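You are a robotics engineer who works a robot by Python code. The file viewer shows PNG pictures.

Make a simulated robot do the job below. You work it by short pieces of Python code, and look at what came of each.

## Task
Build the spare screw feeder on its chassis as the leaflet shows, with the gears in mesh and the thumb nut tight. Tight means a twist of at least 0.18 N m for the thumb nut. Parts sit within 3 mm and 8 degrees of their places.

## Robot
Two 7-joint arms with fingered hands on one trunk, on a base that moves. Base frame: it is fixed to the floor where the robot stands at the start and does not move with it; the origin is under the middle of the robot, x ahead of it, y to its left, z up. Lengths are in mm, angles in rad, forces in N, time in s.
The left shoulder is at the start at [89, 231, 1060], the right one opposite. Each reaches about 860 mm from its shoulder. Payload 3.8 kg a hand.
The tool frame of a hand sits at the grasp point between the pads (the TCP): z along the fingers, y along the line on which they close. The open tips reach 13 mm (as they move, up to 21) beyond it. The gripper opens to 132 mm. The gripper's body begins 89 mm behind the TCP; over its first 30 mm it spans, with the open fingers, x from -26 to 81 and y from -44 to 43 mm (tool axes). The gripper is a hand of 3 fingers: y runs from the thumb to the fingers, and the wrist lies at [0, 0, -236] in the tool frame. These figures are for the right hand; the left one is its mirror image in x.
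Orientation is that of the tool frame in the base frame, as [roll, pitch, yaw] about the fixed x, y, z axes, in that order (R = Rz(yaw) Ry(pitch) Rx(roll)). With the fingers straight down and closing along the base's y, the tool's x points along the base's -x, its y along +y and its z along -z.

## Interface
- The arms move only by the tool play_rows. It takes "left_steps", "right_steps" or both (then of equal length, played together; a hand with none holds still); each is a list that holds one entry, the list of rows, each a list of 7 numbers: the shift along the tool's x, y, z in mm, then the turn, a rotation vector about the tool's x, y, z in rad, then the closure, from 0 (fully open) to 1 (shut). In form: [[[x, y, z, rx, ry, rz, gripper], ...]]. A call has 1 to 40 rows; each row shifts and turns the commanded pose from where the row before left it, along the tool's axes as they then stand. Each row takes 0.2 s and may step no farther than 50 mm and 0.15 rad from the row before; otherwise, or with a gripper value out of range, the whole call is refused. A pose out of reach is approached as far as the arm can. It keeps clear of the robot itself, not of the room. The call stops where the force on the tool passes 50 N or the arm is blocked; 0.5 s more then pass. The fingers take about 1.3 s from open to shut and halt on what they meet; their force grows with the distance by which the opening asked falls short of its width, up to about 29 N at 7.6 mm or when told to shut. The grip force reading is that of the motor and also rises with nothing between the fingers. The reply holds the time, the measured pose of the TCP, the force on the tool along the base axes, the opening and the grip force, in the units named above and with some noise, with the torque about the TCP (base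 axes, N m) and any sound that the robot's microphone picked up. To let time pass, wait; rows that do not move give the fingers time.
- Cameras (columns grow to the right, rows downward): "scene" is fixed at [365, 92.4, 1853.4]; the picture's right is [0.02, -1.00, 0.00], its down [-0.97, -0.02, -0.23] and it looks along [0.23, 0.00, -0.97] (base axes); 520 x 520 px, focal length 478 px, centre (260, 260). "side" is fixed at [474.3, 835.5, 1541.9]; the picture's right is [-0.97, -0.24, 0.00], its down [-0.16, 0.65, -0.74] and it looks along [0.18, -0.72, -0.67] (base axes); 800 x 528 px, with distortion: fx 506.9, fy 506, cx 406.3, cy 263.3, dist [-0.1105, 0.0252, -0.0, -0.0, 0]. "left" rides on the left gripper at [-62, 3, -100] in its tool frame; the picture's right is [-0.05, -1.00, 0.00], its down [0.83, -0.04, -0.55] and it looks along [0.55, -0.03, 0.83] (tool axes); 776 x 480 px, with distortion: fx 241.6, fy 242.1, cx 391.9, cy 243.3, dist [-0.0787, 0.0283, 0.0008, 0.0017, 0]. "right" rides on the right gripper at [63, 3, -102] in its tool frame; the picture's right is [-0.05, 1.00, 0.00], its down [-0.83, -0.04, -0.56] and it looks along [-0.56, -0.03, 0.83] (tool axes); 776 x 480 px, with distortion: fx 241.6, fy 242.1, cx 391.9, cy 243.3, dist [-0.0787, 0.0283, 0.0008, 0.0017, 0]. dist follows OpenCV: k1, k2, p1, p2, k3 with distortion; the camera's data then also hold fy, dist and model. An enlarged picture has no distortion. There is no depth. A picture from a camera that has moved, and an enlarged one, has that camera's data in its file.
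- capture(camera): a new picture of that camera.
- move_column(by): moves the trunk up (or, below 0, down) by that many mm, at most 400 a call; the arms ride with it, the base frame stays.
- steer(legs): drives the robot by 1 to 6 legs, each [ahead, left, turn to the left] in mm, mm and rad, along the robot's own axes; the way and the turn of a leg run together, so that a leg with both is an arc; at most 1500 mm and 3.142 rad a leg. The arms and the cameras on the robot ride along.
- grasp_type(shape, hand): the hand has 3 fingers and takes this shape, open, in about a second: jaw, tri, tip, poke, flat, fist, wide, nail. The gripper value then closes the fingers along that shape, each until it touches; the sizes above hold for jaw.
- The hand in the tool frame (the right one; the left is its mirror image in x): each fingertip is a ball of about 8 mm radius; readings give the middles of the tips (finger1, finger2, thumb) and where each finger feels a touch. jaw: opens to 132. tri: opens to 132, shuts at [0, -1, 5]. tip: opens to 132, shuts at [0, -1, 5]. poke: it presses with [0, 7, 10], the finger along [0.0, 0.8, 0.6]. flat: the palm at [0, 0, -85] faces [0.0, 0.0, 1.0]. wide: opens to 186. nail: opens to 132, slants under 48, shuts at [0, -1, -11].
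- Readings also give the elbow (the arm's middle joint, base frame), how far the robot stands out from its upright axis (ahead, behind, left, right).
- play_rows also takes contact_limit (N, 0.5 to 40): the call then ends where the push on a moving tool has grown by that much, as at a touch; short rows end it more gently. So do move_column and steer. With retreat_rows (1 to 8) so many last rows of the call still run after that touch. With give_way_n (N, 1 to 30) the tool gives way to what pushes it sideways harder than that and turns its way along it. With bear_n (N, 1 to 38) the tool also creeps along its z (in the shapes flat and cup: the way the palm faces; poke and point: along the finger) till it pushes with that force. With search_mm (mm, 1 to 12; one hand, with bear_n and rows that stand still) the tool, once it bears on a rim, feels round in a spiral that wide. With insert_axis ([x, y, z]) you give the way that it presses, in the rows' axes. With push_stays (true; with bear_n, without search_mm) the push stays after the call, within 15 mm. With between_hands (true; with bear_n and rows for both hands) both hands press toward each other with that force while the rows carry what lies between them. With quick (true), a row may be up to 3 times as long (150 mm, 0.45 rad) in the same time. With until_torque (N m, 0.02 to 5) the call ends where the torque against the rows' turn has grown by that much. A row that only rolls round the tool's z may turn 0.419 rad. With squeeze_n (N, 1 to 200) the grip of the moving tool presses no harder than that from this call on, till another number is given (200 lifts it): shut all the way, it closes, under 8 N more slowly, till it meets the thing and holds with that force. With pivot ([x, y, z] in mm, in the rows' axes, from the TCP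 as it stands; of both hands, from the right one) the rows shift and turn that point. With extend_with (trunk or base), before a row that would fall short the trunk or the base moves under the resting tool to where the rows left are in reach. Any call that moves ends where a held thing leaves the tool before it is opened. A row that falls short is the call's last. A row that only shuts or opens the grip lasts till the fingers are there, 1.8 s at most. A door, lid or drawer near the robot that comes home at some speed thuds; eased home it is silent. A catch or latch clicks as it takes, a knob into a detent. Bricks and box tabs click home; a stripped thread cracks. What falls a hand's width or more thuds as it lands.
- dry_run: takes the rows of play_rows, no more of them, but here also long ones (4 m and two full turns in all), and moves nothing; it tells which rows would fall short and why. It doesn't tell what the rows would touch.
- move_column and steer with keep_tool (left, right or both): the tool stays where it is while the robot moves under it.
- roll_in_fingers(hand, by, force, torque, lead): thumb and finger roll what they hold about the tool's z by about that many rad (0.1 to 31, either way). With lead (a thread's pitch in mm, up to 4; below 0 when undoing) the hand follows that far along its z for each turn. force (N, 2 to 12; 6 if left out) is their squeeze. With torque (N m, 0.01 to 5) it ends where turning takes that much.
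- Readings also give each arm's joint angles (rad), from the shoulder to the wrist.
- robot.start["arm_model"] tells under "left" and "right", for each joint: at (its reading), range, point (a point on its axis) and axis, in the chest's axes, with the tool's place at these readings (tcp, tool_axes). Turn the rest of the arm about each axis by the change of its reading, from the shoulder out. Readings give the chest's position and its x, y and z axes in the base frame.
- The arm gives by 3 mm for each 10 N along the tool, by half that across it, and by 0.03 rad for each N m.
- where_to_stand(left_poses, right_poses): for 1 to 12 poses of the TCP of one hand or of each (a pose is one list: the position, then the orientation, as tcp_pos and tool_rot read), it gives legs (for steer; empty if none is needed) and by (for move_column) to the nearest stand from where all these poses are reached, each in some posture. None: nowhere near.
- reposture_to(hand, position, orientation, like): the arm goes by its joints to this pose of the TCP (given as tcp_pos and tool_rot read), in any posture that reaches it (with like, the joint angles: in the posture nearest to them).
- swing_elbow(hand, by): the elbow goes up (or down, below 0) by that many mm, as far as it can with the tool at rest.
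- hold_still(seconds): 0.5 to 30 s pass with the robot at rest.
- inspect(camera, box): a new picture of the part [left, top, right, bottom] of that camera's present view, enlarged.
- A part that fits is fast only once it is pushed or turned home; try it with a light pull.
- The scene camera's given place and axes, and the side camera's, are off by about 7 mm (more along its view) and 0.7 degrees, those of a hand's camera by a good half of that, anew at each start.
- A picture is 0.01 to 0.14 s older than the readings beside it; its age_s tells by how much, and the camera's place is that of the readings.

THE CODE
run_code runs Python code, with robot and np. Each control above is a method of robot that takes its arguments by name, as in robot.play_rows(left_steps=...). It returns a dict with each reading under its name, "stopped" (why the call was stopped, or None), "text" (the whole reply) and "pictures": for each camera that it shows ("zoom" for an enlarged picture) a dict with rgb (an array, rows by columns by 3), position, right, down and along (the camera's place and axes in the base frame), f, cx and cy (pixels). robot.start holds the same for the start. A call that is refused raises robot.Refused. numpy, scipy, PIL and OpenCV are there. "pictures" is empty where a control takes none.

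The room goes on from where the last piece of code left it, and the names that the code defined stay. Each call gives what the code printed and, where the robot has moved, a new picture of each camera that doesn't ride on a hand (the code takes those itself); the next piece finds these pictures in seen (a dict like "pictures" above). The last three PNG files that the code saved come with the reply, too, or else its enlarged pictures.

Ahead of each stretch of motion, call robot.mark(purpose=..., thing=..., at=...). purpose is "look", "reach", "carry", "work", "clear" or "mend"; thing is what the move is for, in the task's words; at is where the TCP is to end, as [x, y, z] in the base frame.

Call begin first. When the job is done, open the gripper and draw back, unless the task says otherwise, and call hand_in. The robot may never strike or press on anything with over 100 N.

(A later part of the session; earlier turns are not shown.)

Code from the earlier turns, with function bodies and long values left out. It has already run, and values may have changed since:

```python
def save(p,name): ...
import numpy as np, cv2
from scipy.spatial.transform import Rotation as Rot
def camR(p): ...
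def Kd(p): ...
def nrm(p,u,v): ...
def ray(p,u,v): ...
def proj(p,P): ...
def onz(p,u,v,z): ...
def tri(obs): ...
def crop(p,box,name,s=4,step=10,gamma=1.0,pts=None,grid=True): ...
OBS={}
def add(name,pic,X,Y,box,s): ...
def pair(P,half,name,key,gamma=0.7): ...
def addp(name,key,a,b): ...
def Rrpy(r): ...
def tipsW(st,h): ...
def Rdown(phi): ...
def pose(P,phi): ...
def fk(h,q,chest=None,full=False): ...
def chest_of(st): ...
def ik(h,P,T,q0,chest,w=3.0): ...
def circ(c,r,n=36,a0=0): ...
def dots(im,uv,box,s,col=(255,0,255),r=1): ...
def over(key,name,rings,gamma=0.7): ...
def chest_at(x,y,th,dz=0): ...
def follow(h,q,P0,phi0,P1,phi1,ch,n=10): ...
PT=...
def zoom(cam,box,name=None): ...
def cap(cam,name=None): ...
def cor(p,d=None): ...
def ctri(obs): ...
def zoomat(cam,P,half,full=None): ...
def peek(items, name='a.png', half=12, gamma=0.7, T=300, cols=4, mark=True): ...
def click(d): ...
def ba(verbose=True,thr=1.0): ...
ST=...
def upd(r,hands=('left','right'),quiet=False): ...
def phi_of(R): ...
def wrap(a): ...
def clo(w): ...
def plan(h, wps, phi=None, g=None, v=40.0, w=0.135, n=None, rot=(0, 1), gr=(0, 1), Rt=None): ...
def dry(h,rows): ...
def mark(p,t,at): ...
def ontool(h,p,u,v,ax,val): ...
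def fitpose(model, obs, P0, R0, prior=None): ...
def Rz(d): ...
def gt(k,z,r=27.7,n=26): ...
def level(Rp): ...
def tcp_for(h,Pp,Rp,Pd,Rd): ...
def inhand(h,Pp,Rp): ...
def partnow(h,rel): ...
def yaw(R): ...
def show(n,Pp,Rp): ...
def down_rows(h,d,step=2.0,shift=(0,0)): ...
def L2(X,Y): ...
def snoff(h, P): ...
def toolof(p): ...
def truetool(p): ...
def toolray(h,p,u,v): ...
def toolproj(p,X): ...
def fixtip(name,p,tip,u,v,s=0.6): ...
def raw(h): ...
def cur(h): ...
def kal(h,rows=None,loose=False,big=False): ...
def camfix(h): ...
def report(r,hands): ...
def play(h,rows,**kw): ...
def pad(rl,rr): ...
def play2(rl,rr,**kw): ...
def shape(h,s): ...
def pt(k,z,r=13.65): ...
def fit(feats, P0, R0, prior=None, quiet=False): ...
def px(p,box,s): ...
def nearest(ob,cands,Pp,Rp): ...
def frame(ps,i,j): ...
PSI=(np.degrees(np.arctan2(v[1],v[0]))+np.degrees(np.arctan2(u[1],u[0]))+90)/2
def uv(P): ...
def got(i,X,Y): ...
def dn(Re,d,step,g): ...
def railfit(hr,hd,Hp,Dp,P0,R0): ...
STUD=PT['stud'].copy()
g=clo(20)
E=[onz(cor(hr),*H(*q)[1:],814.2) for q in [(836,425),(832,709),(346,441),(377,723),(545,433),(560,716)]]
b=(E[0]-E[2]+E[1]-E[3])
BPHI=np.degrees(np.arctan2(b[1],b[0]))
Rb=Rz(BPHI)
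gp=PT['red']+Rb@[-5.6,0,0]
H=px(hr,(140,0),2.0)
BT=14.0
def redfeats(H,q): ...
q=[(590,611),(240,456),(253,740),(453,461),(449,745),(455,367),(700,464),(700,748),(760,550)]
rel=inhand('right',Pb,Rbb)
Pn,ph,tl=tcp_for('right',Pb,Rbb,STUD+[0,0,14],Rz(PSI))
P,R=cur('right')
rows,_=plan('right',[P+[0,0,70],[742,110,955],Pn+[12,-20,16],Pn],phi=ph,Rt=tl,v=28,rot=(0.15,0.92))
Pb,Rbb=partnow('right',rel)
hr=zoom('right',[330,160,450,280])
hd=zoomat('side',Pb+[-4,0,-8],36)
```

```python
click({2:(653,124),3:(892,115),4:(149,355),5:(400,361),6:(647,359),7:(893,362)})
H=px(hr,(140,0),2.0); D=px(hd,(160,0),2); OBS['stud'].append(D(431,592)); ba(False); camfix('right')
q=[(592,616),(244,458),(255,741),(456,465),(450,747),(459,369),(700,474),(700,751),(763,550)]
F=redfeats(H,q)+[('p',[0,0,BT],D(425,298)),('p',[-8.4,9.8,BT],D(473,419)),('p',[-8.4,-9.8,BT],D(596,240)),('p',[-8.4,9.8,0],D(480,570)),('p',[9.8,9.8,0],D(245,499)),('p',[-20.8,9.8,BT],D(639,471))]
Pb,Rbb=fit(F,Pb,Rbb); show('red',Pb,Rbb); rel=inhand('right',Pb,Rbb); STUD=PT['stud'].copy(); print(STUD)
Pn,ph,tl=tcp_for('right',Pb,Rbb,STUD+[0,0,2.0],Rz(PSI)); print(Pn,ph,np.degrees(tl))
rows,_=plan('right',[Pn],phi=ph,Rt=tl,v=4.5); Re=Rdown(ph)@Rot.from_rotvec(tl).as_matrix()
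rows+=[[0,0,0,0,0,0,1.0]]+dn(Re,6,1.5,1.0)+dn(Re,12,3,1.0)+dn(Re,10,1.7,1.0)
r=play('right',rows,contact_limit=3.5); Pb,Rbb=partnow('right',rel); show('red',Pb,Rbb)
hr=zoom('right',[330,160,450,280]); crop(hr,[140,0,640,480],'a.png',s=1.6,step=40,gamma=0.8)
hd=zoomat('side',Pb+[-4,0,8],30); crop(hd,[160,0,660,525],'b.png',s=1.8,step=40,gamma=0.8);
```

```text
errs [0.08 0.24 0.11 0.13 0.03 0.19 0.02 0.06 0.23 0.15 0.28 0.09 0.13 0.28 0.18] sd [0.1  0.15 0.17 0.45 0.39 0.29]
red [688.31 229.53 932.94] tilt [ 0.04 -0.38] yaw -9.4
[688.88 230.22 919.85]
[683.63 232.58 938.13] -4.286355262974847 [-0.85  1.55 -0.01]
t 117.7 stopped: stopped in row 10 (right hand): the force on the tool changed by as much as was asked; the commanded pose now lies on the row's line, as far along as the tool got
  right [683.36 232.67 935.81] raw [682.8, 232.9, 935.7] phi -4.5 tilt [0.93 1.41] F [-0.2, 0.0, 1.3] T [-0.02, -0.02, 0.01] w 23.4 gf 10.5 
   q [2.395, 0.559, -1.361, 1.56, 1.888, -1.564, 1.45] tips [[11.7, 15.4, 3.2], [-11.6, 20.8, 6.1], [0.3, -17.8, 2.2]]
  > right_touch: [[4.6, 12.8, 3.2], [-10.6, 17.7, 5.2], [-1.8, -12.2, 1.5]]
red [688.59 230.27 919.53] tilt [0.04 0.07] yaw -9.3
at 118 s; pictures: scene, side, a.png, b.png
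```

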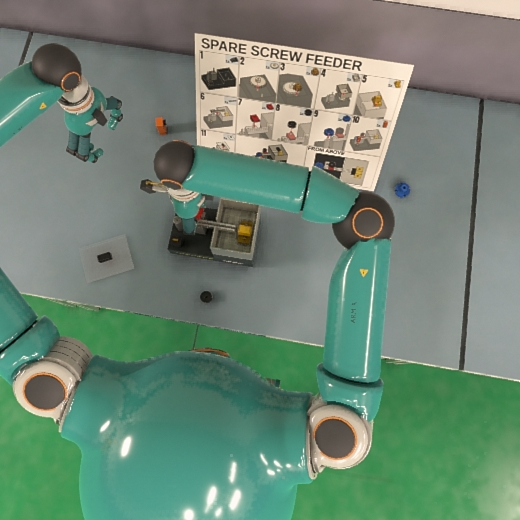

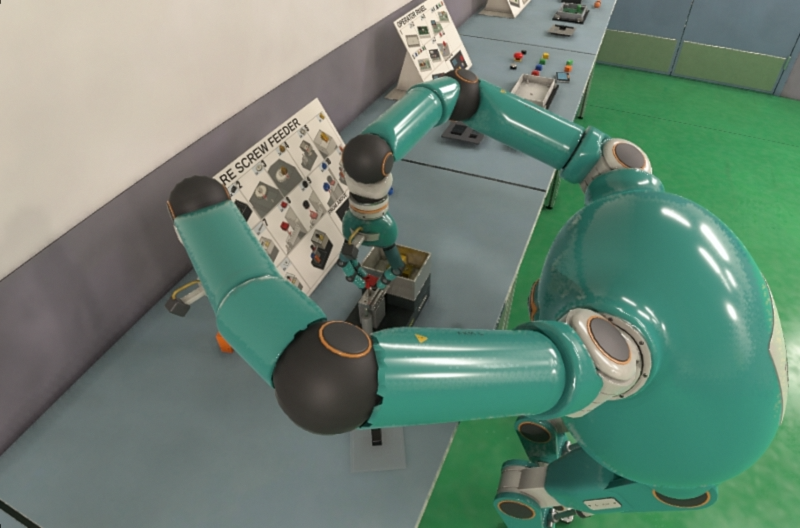

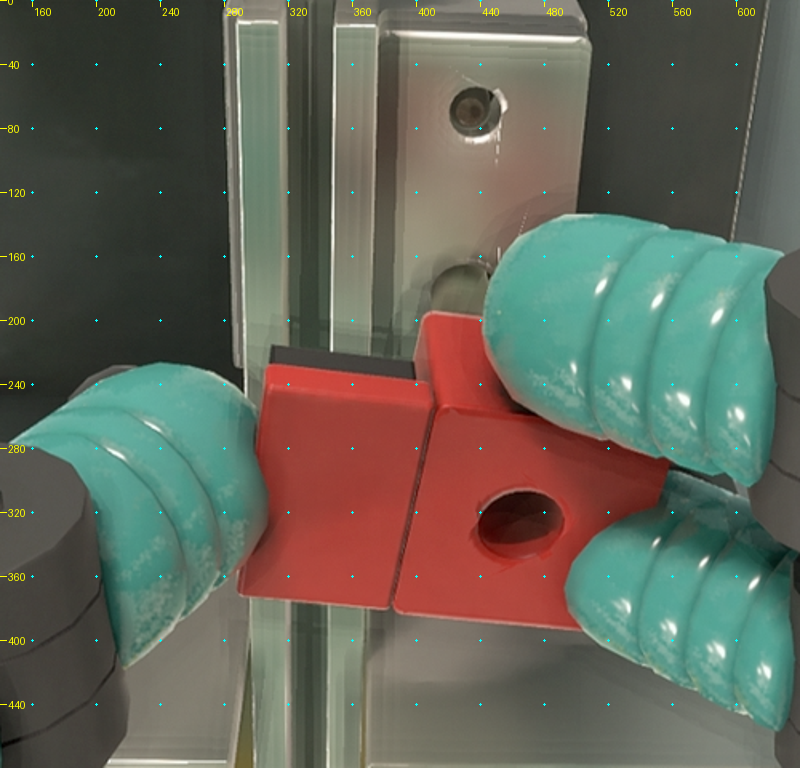

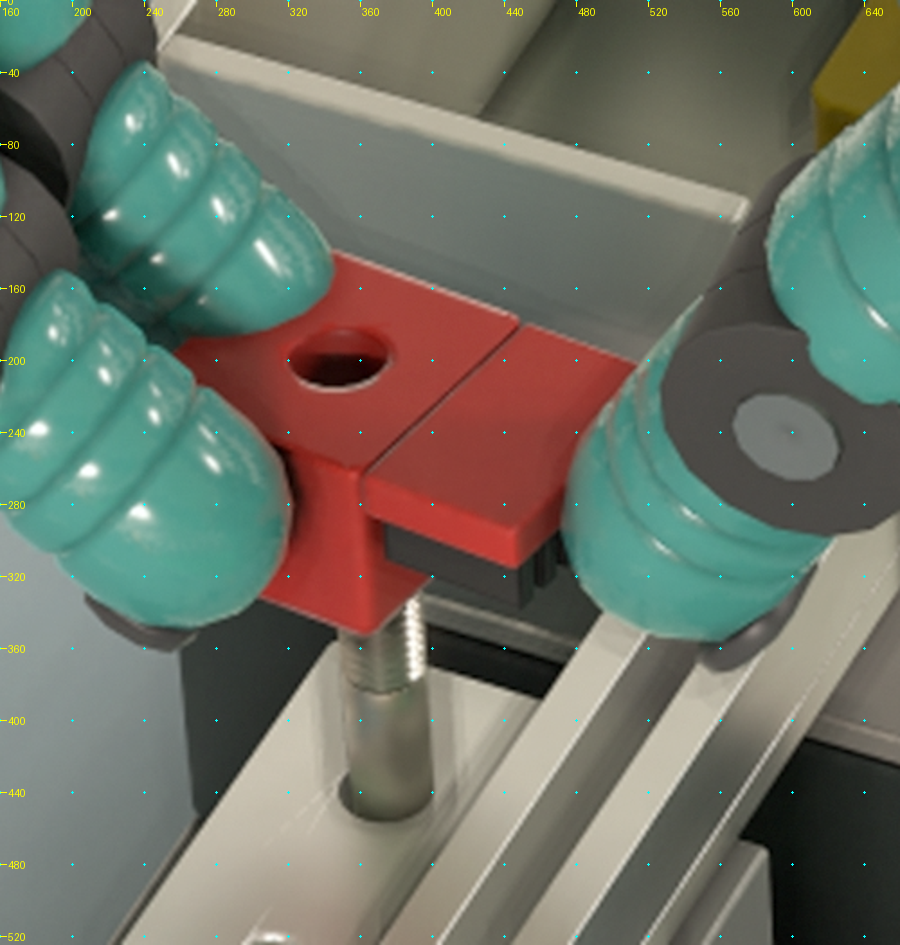

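```python
H=px(hr,(140,0),1.6); D=px(hd,(160,0),1.8)
OBS['dowel'].append(H(470,112)); OBS['k_fl'].append(H(223,12)); OBS['sl1'].append(D(738,222)); OBS['sl1'].pop(); ba(False); camfix('right')
F=[('p',[0,0,BT],H(521,524)),('p',[-20.8,9.8,BT],H(262,388)),('p',[-20.8,-9.8,BT],H(238,596)),('p',[-8.4,9.8,BT],H(437,406)),('p',[-8.4,-9.8,BT],H(392,611)),('p',[-8.4,9.8,0],H(422,311)),('l',([0,-9.8,BT],[9,-9.8,BT]),H(570,630)),
('p',[0,0,BT],D(339,359)),('p',[-8.4,9.8,BT],D(361,474)),('p',[-8.4,-9.8,BT],D(519,319)),('p',[-8.4,9.8,0],D(370,635)),('p',[-20.8,9.8,BT],D(514,537))]
Pb,Rbb=fit(F,Pb,Rbb); show('red',Pb,Rbb); rel=inhand('right',Pb,Rbb); print(STUD-Pb, rel[0])
P,R=cur('right')
for t in ST['right_fingertips']: print('tip in part',Rbb.T@(P+R@np.array(t)-Pb))
for t in [[4.6,12.8,3.2],[-10.6,17.7,5.2],[-1.8,-12.2,1.5]]: print('touch in part',Rbb.T@(P+R@np.array(t)-Pb))
hr2=zoom('right',[330,160,450,280]); print(np.abs(hr2['rgb'].astype(int)-hr['rgb']).mean())
```

```text
errs [0.11 0.17 0.13 0.16 0.09 0.17 0.07 0.16 0.12 0.14 0.24 0.24] sd [0.12 0.17 0.2  0.43 0.46 0.3 ]
red [691.32 229.02 920.18] tilt [ 1.29 -5.49] yaw -16.4
[-2.44  1.19 -0.34] [-3.76  8.34 15.65]
tip in part [ 3.   17.29 11.66]
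tip in part [13.26 -4.48 10.58]
tip in part [-27.13  -0.76  12.01]
touch in part [ 1.93  9.82 12.03]
touch in part [ 9.97 -4.1  11.28]
touch in part [-21.26  -1.59  13.09]
0.8933930957126833
at 118 s; pictures: 545_zoom.png
```

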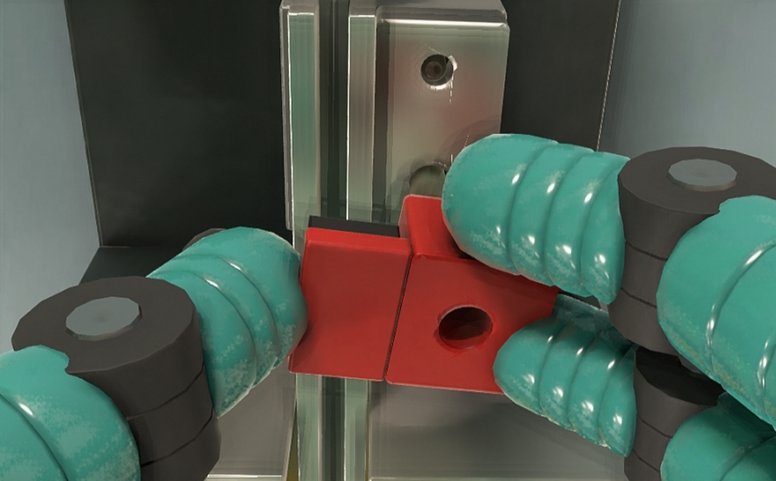

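```python
mark('mend','red brush',Pn)
Pn,ph,tl=tcp_for('right',Pb,Rbb,STUD+[0,0,1.8],Rz(PSI)); print(Pn,ph,np.degrees(tl)); P,R=cur('right')
rows,_=plan('right',[(P+Pn)/2+[0,0,1.5],Pn],phi=ph,Rt=tl,v=1.6,w=0.05); print(len(rows))
r=play('right',rows); Pb,Rbb=partnow('right',rel); show('red',Pb,Rbb)
BM=np.array([[0,0,BT],[-20.8,9.8,BT],[-20.8,-9.8,BT],[-8.4,9.8,BT],[-8.4,-9.8,BT],[-8.4,9.8,0]])
hr=zoom('right',[330,160,450,280]); crop(hr,[140,0,640,480],'a.png',s=1.6,step=40,gamma=0.8,pts=[f[2][1:] for f in F[:6]])
hd=zoomat('side',Pb+[-4,0,4],30); crop(hd,[160,0,660,525],'b.png',s=1.8,step=40,gamma=0.8,pts=proj(cor(hd),BM@Rbb.T+Pb));
```

```text
[679.65 234.56 936.63] 2.9970385674345383 [-2.45 -3.91  0.08]
5
t 119.2 stopped: None
  right [679.85 234.74 936.58] raw [680.2, 236.1, 936.1] phi 3.3 tilt [ 2.9  -3.83] F [0.2, 0.5, -1.0] T [0.02, 0.0, -0.02] w 22.7 gf 10.3 
   q [2.428, 0.503, -1.379, 1.538, 1.861, -1.627, 1.349] tips [[12.0, 14.4, 4.2], [-12.1, 20.2, 5.1], [0.3, -17.8, 2.2]]
  > right_touch: [[4.6, 13.4, 3.5], [-10.7, 18.3, 4.6], [-1.0, -12.4, 3.1]]
red [689.17 230.42 921.64] tilt [-0.24  0.07] yaw -8.9
at 119 s; pictures: scene, side, a.png, b.png
```

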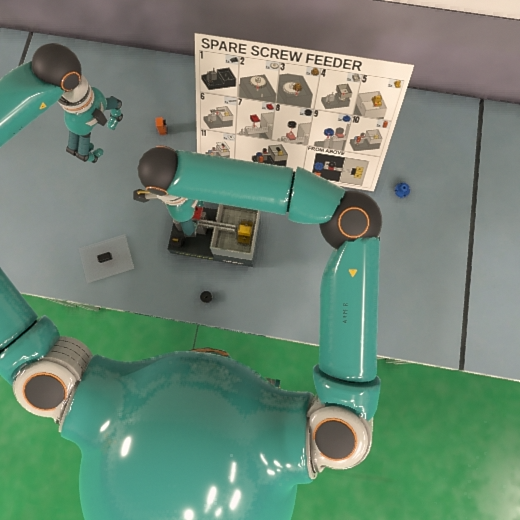

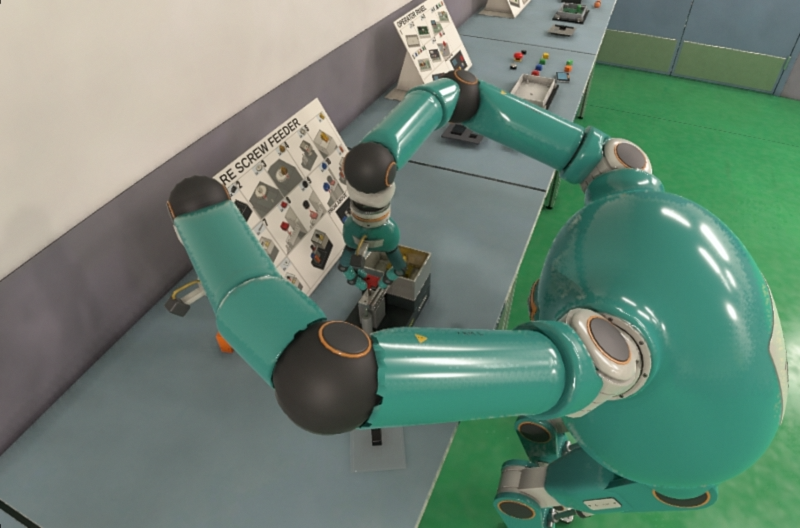

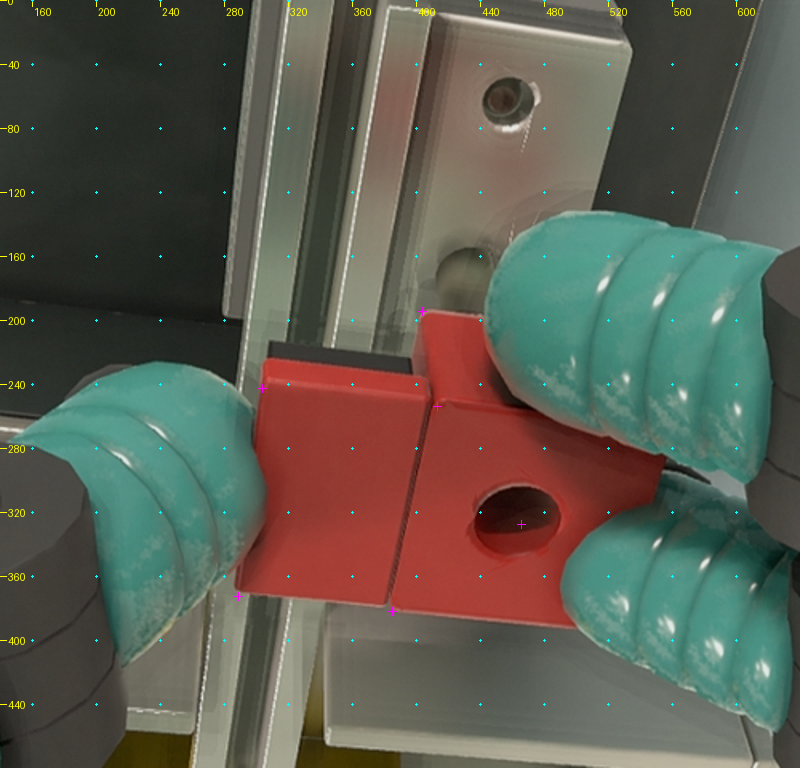

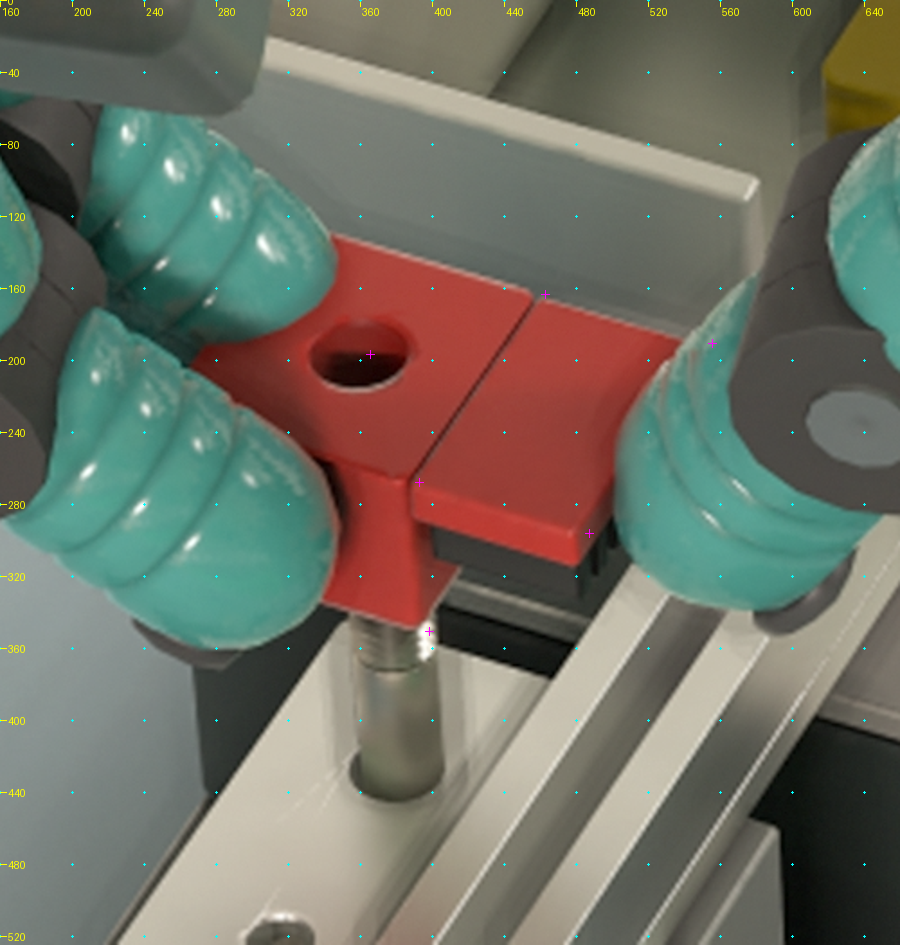

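```python
H=px(hr,(140,0),1.6); D=px(hd,(160,0),1.8)
OBS['dowel'].append(H(503,102)); OBS['k_fr'].append(H(221,317)); ba(False); camfix('right')
F=[('p',[0,0,BT],H(517,519)),('p',[-20.8,9.8,BT],H(261,381)),('p',[-20.8,-9.8,BT],H(234,592)),('p',[-8.4,9.8,BT],H(434,401)),('p',[-8.4,-9.8,BT],H(389,608)),('p',[-8.4,9.8,0],H(421,310)),('l',([0,-9.8,BT],[9,-9.8,BT]),H(570,628)),
('p',[0,0,BT],D(359,355)),('p',[-8.4,9.8,BT],D(409,479)),('p',[-8.4,-9.8,BT],D(535,294)),('p',[-8.4,9.8,0],D(418,628)),('p',[-20.8,9.8,BT],D(576,531))]
Pb,Rbb=fit(F,Pb,Rbb); show('red',Pb,Rbb); rel=inhand('right',Pb,Rbb); STUD=PT['stud'].copy(); print(STUD-Pb)
Pn,ph,tl=tcp_for('right',Pb,Rbb,STUD+[0,0,1.0],Rz(PSI)); print(Pn,ph,np.degrees(tl))
rows,_=plan('right',[Pn],phi=ph,Rt=tl,v=2,w=0.03); Re=Rdown(ph)@Rot.from_rotvec(tl).as_matrix()
rows+=[[0,0,0,0,0,0,1.0]]+dn(Re,6,1.5,1.0)+dn(Re,11,2.8,1.0)+dn(Re,9,1.5,1.0)
r=play('right',rows,contact_limit=3); Pb,Rbb=partnow('right',rel); show('red',Pb,Rbb)
hr=zoom('right',[330,160,450,280]); crop(hr,[140,0,640,480],'a.png',s=1.6,step=40,gamma=0.8)
hd=zoomat('side',Pb+[-4,0,8],30); crop(hd,[160,0,660,525],'b.png',s=1.8,step=40,gamma=0.8);
```

```text
errs [0.32 0.08 0.23 0.12 0.15 0.26 0.03 0.06 0.22 0.07 0.25 0.09] sd [0.12 0.24 0.25 0.46 0.45 0.3 ]
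red [689.7  231.05 922.11] tilt [ 0.02 -0.11] yaw -9.2
[-0.82 -0.86 -2.25]
[679.87 233.86 935.3 ] 3.3694093975177335 [-2.67 -4.15  0.1 ]
t 123.2 stopped: stopped in row 16 (right hand): the force on the tool changed by as much as was asked; the commanded pose now lies on the row's line, as far along as the tool got
  right [679.59 234.09 911.  ] raw [678.7, 234.6, 910.8] phi 3.2 tilt [ 2.9  -3.86] F [-0.4, -0.2, 1.2] T [-0.01, -0.02, -0.02] w 22.4 gf 10.1 
   q [2.388, 0.497, -1.398, 1.569, 1.822, -1.592, 1.37] tips [[12.0, 14.4, 4.2], [-11.6, 19.1, 5.0], [0.0, -19.3, 3.0]]
  > right_touch: [[4.2, 12.9, 4.0], [-10.7, 16.8, 4.8], [-0.2, -12.0, 4.1]]
red [688.59 230.43 896.56] tilt [-0.02 -0.13] yaw -9.3
at 123 s; pictures: scene, side, a.png, b.png
```

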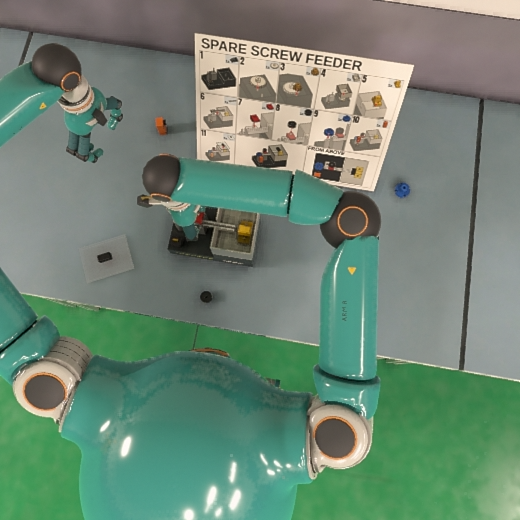

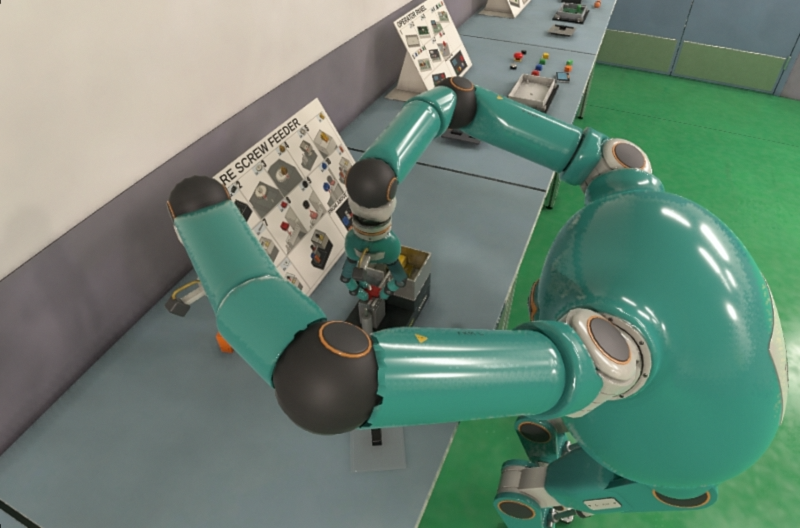

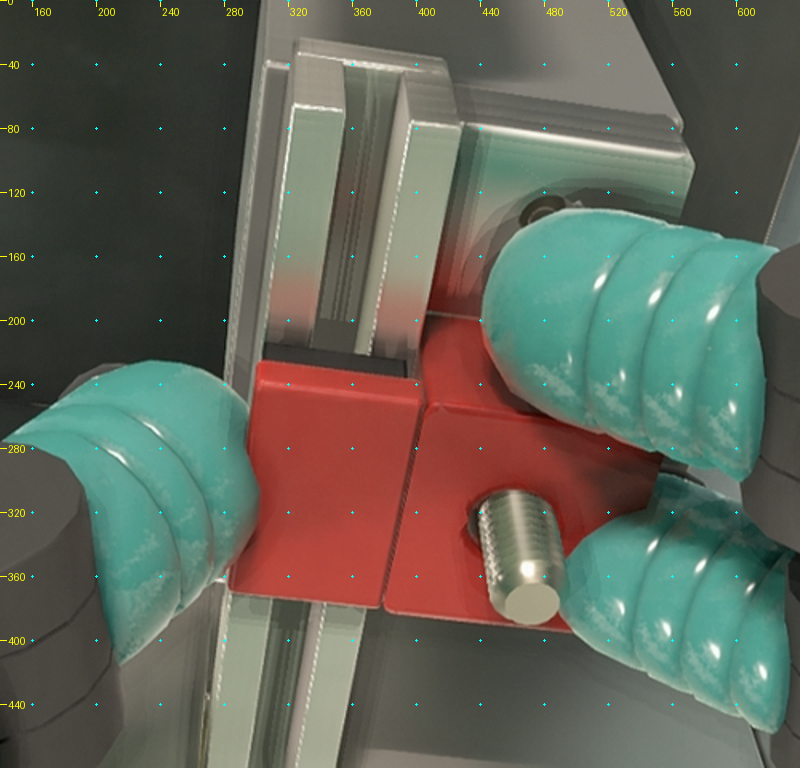

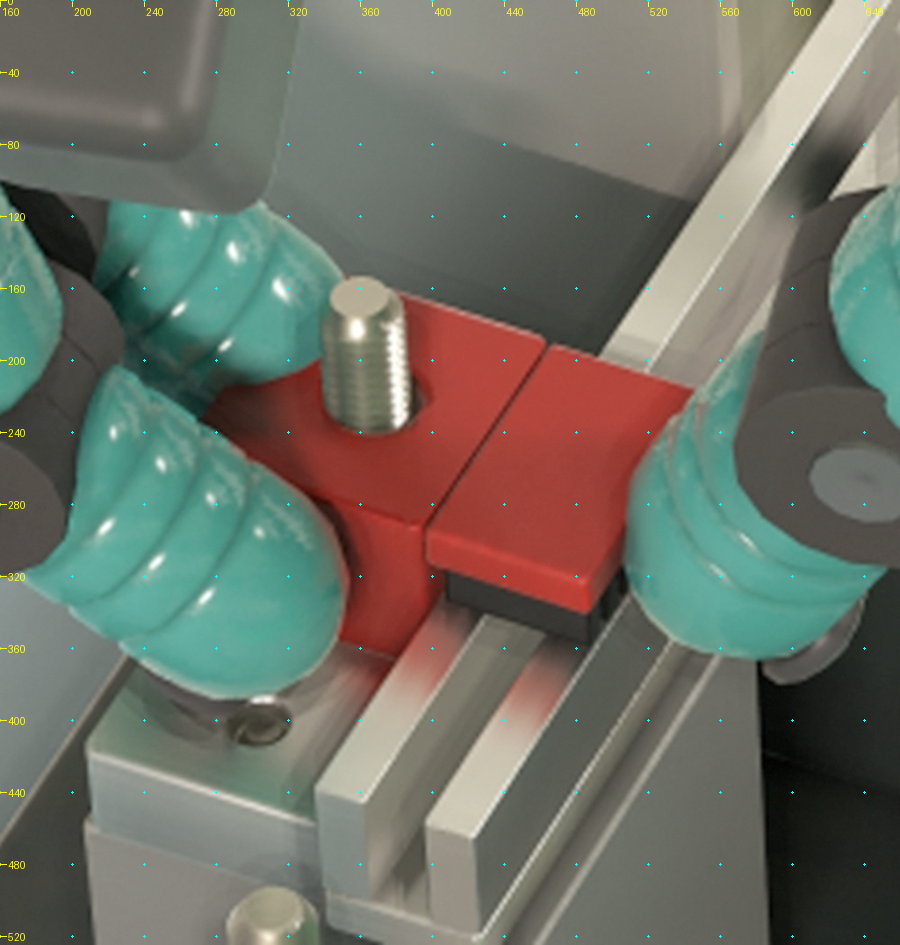

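```python
P,R=cur('right'); mark('clear','red brush',P+[0,0,40]); g=clo(42)
r=play('right',[[0,0,0,0,0,0,g]]+[[float(x) for x in R.T@[0,0,d]]+[0,0,0,g] for d in (5,13,20)])
N=PT['nut'].copy(); print(N); mark('reach','thumb nut',np.r_[N[:2],816.5])
rows,_=plan('right',[[620,228,955],np.r_[N[:2]+[8,0],915],np.r_[N[:2],862]],phi=85,g=0,v=30,gr=(0.3,1.0)); dry('right',rows); print(len(rows))
r=play('right',rows)
shape('right','tip')
hr=zoom('right',[330,130,450,260]); crop(hr,[140,0,640,480],'a.png',s=1.8,step=40,gamma=0.6)
peek([('right',k) for k in ['bb_fl','bt_fl','bb_fr','tab']]+[('left','stud'),('left','post')],name='c.png',half=8,T=250,cols=6)
lp=zoomat('left',N+[0,0,-7],22); crop(lp,[140,0,640,480],'b.png',s=1.5,step=40,gamma=0.5);
```

```text
t 125.3 stopped: None
  right [679.48 234.69 949.45] raw [679.2, 236.2, 949.2] phi 3.3 tilt [ 2.89 -3.8 ] F [0.3, -0.2, 0.2] T [0.01, 0.0, 0.03] w 41.3 gf 0.0 
   q [2.438, 0.503, -1.351, 1.522, 1.869, -1.66, 1.344] tips [[11.6, 28.1, 5.8], [-12.2, 29.2, 4.2], [0.7, -29.9, 4.1]]
[530.26 218.89 815.24]
dry: every row is in reach
right fingertips at the last pose, as now bent (base frame): [[521.0, 248.0, 855.0], [545.0, 247.0, 855.0], [528.0, 189.0, 856.0]]
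13
t 128.5 stopped: None
  right [531.66 220.17 860.41] raw [531.5, 220.6, 859.4] phi 85.0 tilt [ 0.14 -0.13] F [-0.4, -0.1, 0.1] T [0.01, 0.0, 0.01] w 131.5 gf 0.1 
   q [2.189, 0.534, -1.269, 2.133, 1.721, -1.555, 0.436] tips [[11.7, 73.8, 6.5], [-12.0, 74.1, 5.5], [-0.5, -73.6, 4.4]]
t 129.4 stopped: None
  right [531.66 220.17 860.41] raw [531.5, 220.4, 859.8] phi 85.0 tilt [ 0.15 -0.12] F [0.2, -0.4, -0.3] T [-0.01, -0.01, 0.0] w 131.2 gf 0.0 
   q [2.19, 0.536, -1.269, 2.133, 1.721, -1.557, 0.436] tips [[11.7, 73.8, 6.5], [-12.0, 74.1, 5.5], [-0.9, -74.9, 5.0]]
at 129 s; pictures: scene, side, a.png, c.png, b.png
```

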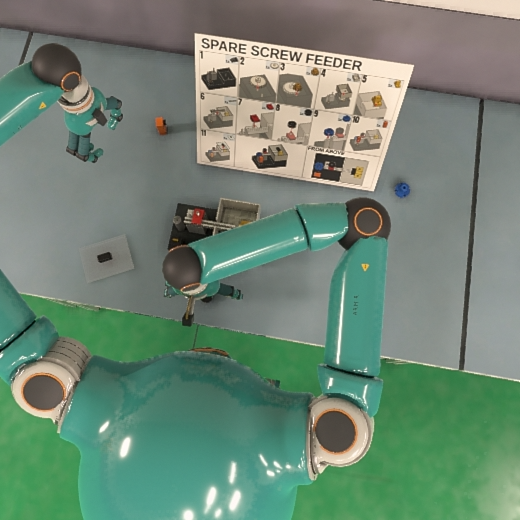

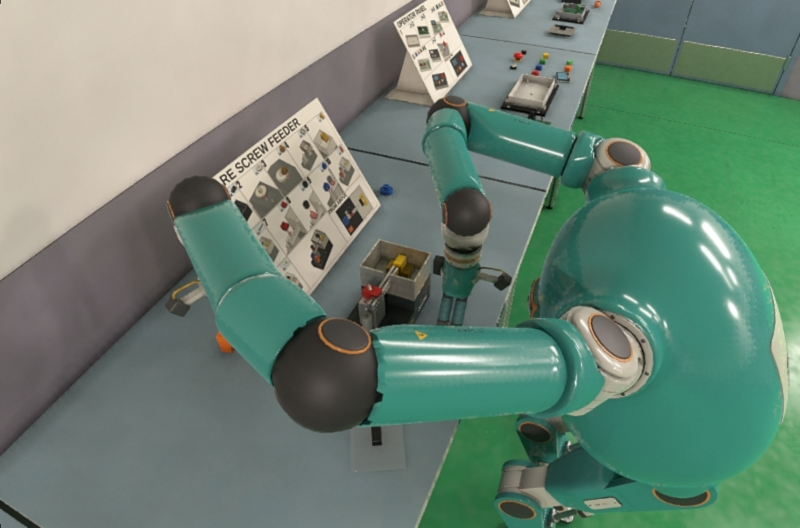

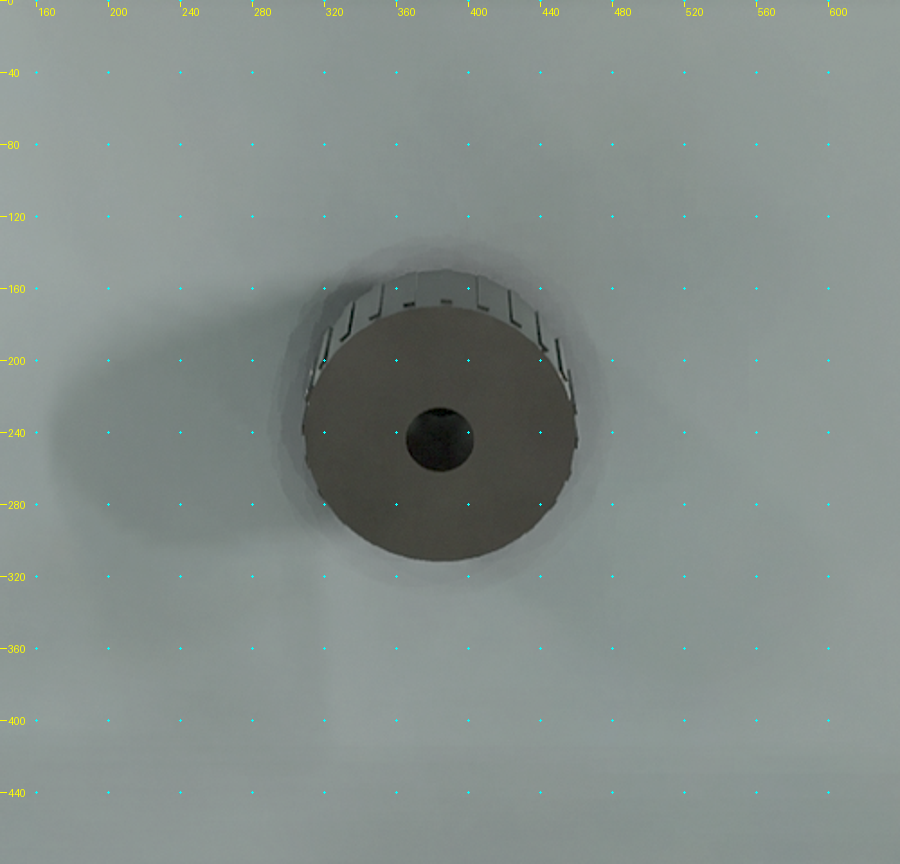

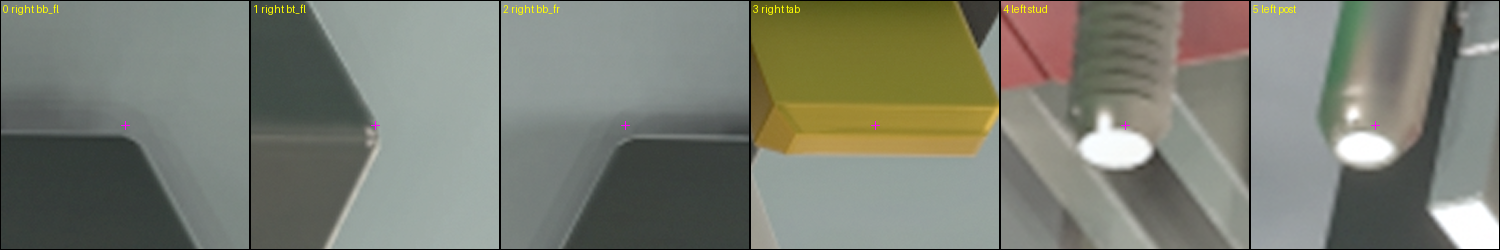

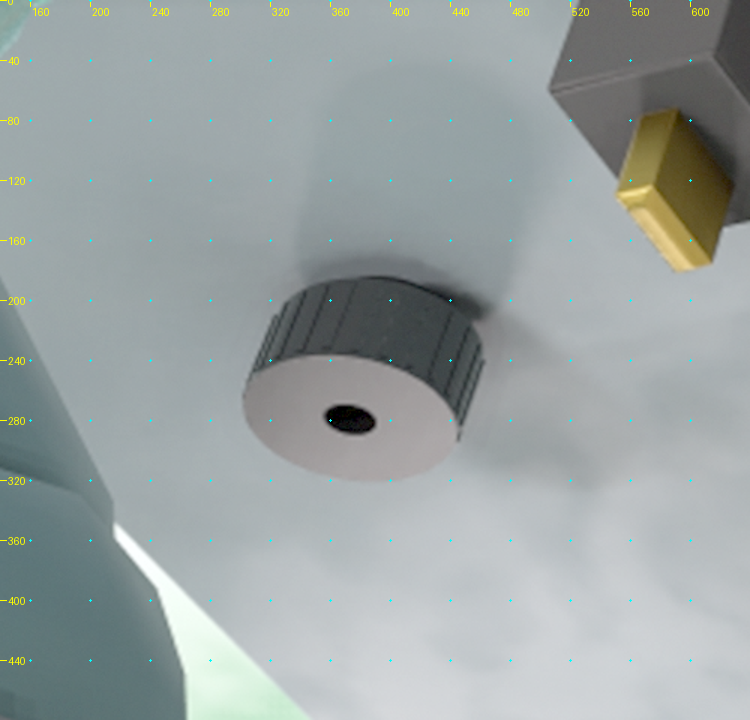

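```python
H=px(hr,(140,0),1.8); click({0:(134,136),1:(380,141),2:(622,138),4:(1116,149),5:(1365,149)})
OBS['nut'].append(H(440,439)); OBS['nut'].append(px(lp,(140,0),1.5)(350,419)); ba(); P,R=camfix('right'); N=PT['nut'].copy(); print(N,P)
gp=N-Rdown(85)@np.array([0,1.7,0]); gp[2]=816.3
rows,_=plan('right',[gp],phi=85,g=clo(38),v=10,gr=(0,0.7)); r=play('right',rows)
r=play('right',[[0,0,0,0,0,0,1.0]]*3,squeeze_n=10)
hr=zoom('right',[330,160,450,280]); crop(hr,[140,0,640,480],'a.png',s=1.8,step=40,gamma=0.6)
```

```text
scene [ 2.24 -0.88  0.77 -0.33 -6.87  4.88]
side [ 2.92 -2.28  3.89  0.43 -0.52  4.06]
left [ -0.44  -0.19 -12.01   0.37   3.34   3.57]
right [ 0.5  -0.27  6.11  2.93  1.77 -1.31]
rms 0.18 big: []
stop noise max [1.08 0.74 0.95 1.52 1.54 1.14]
[530.27 218.86 815.23] [532.22 219.85 860.75]
t 131.1 stopped: None
  right [530.02 217.04 815.99] raw [529.0, 216.3, 815.1] phi 85.0 tilt [ 0.16 -0.15] F [0.1, 0.2, 0.5] T [0.01, -0.03, 0.04] w 55.8 gf 0.1 
   q [2.114, 0.52, -1.349, 2.162, 1.604, -1.513, 0.457] tips [[12.0, 30.8, 4.5], [-12.0, 30.2, 5.2], [0.3, -42.1, 4.2]]
t 133.1 stopped: None
  right [530.02 217.04 815.99] raw [529.0, 216.3, 815.2] phi 85.0 tilt [ 0.13 -0.14] F [0.1, 0.0, -0.1] T [-0.01, 0.0, -0.02] w 18.8 gf 10.4 
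   q [2.114, 0.52, -1.349, 2.162, 1.604, -1.513, 0.457] tips [[13.0, 14.5, 5.0], [-11.7, 15.3, 4.7], [-0.5, -18.7, 3.7]]
  > left_mean force: [-0.03, -0.15, -0.03]
  > right_mean force: [0.02, 0.15, 0.15]
  > right_touch: [[7.6, 9.8, 4.5], [-8.7, 10.0, 4.6], [1.4, -11.9, 4.1]]
at 133 s; pictures: scene, side, a.png
```

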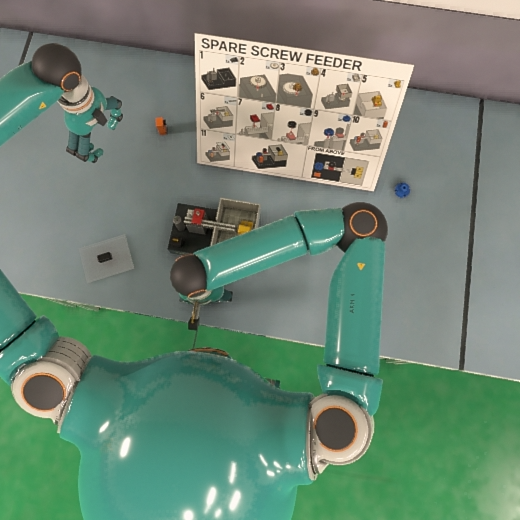

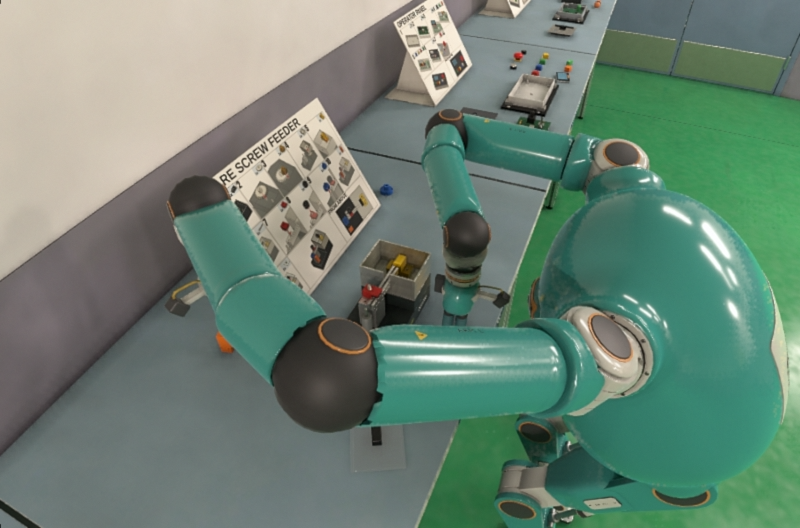

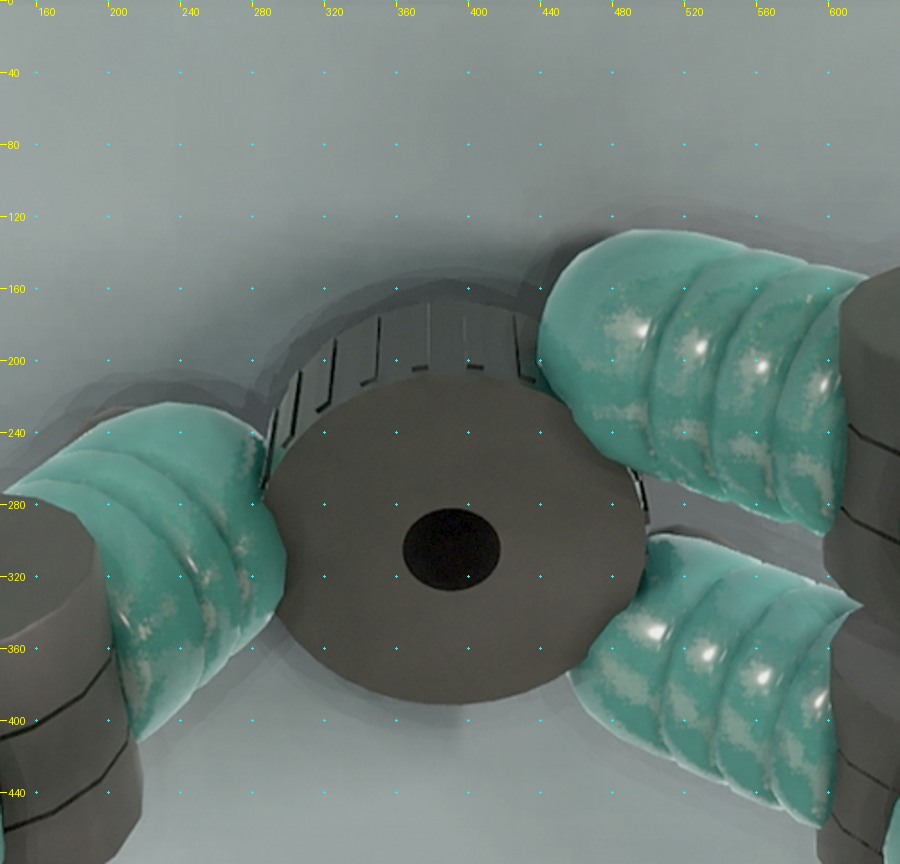

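```python
H=px(hr,(140,0),1.8); c=ontool('right',hr,*H(451.5,549)[1:],2,0.8); print(c)
P,R=cur('right'); rel=(c,R.T@np.eye(3))
Nn,Rn=partnow('right',rel)
Pn,ph,tl=tcp_for('right',Nn,Rn,STUD+[0,0,15+12],Rz(80)); print(Pn,ph)
mark('carry','thumb nut',Pn-[0,0,14])
rows,_=plan('right',[P+[6,0,65],[595,222,945],Pn+[-16,0,14],Pn],phi=ph,v=26,rot=(0.1,0.92)); dry('right',rows); print(len(rows))
r=play('right',rows); Nn,Rn=partnow('right',rel); show('nut',Nn,Rn)
hr=zoom('right',[330,160,450,280]); crop(hr,[140,0,640,480],'a.png',s=2,step=40,gamma=0.6)
hd=zoomat('side',Nn+[0,0,-16],30); crop(hd,[160,0,660,525],'b.png',s=2,step=40,gamma=0.6)
peek([('right',k) for k in ['HH0','HH1','HH2','HH3','post','sl1','sl2','tab']],name='c.png',half=8,T=250,cols=4)
```

```text
[-0.34 -0.01  0.8 ]
[688.78 229.86 947.66] 165.01490498512817
dry: every row is in reach
right fingertips at the last pose, as now bent (base frame): [[671.0, 221.0, 942.0], [676.0, 244.0, 942.0], [706.0, 224.0, 943.0]]
15
t 136.4 stopped: None
  right [687.67 228.71 945.35] raw [687.6, 228.6, 945.4] phi 165.0 tilt [-0.47  0.09] F [0.1, -1.3, 0.1] T [0.03, 0.04, 0.02] w 18.8 gf 10.5 
   q [2.236, 0.49, -1.143, 1.501, 1.745, -1.772, -1.504] tips [[13.0, 14.5, 5.0], [-11.7, 15.3, 4.7], [-0.5, -18.7, 3.7]]
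  > right_touch: [[8.4, 10.0, 5.2], [-9.3, 9.9, 5.1], [1.4, -11.9, 4.7]]
nut [687.76 229.04 944.55] tilt [0.63 0.01] yaw 80.0
out of view right HH2
out of view right HH3
at 136 s; pictures: scene, side, a.png, b.png, c.png
```

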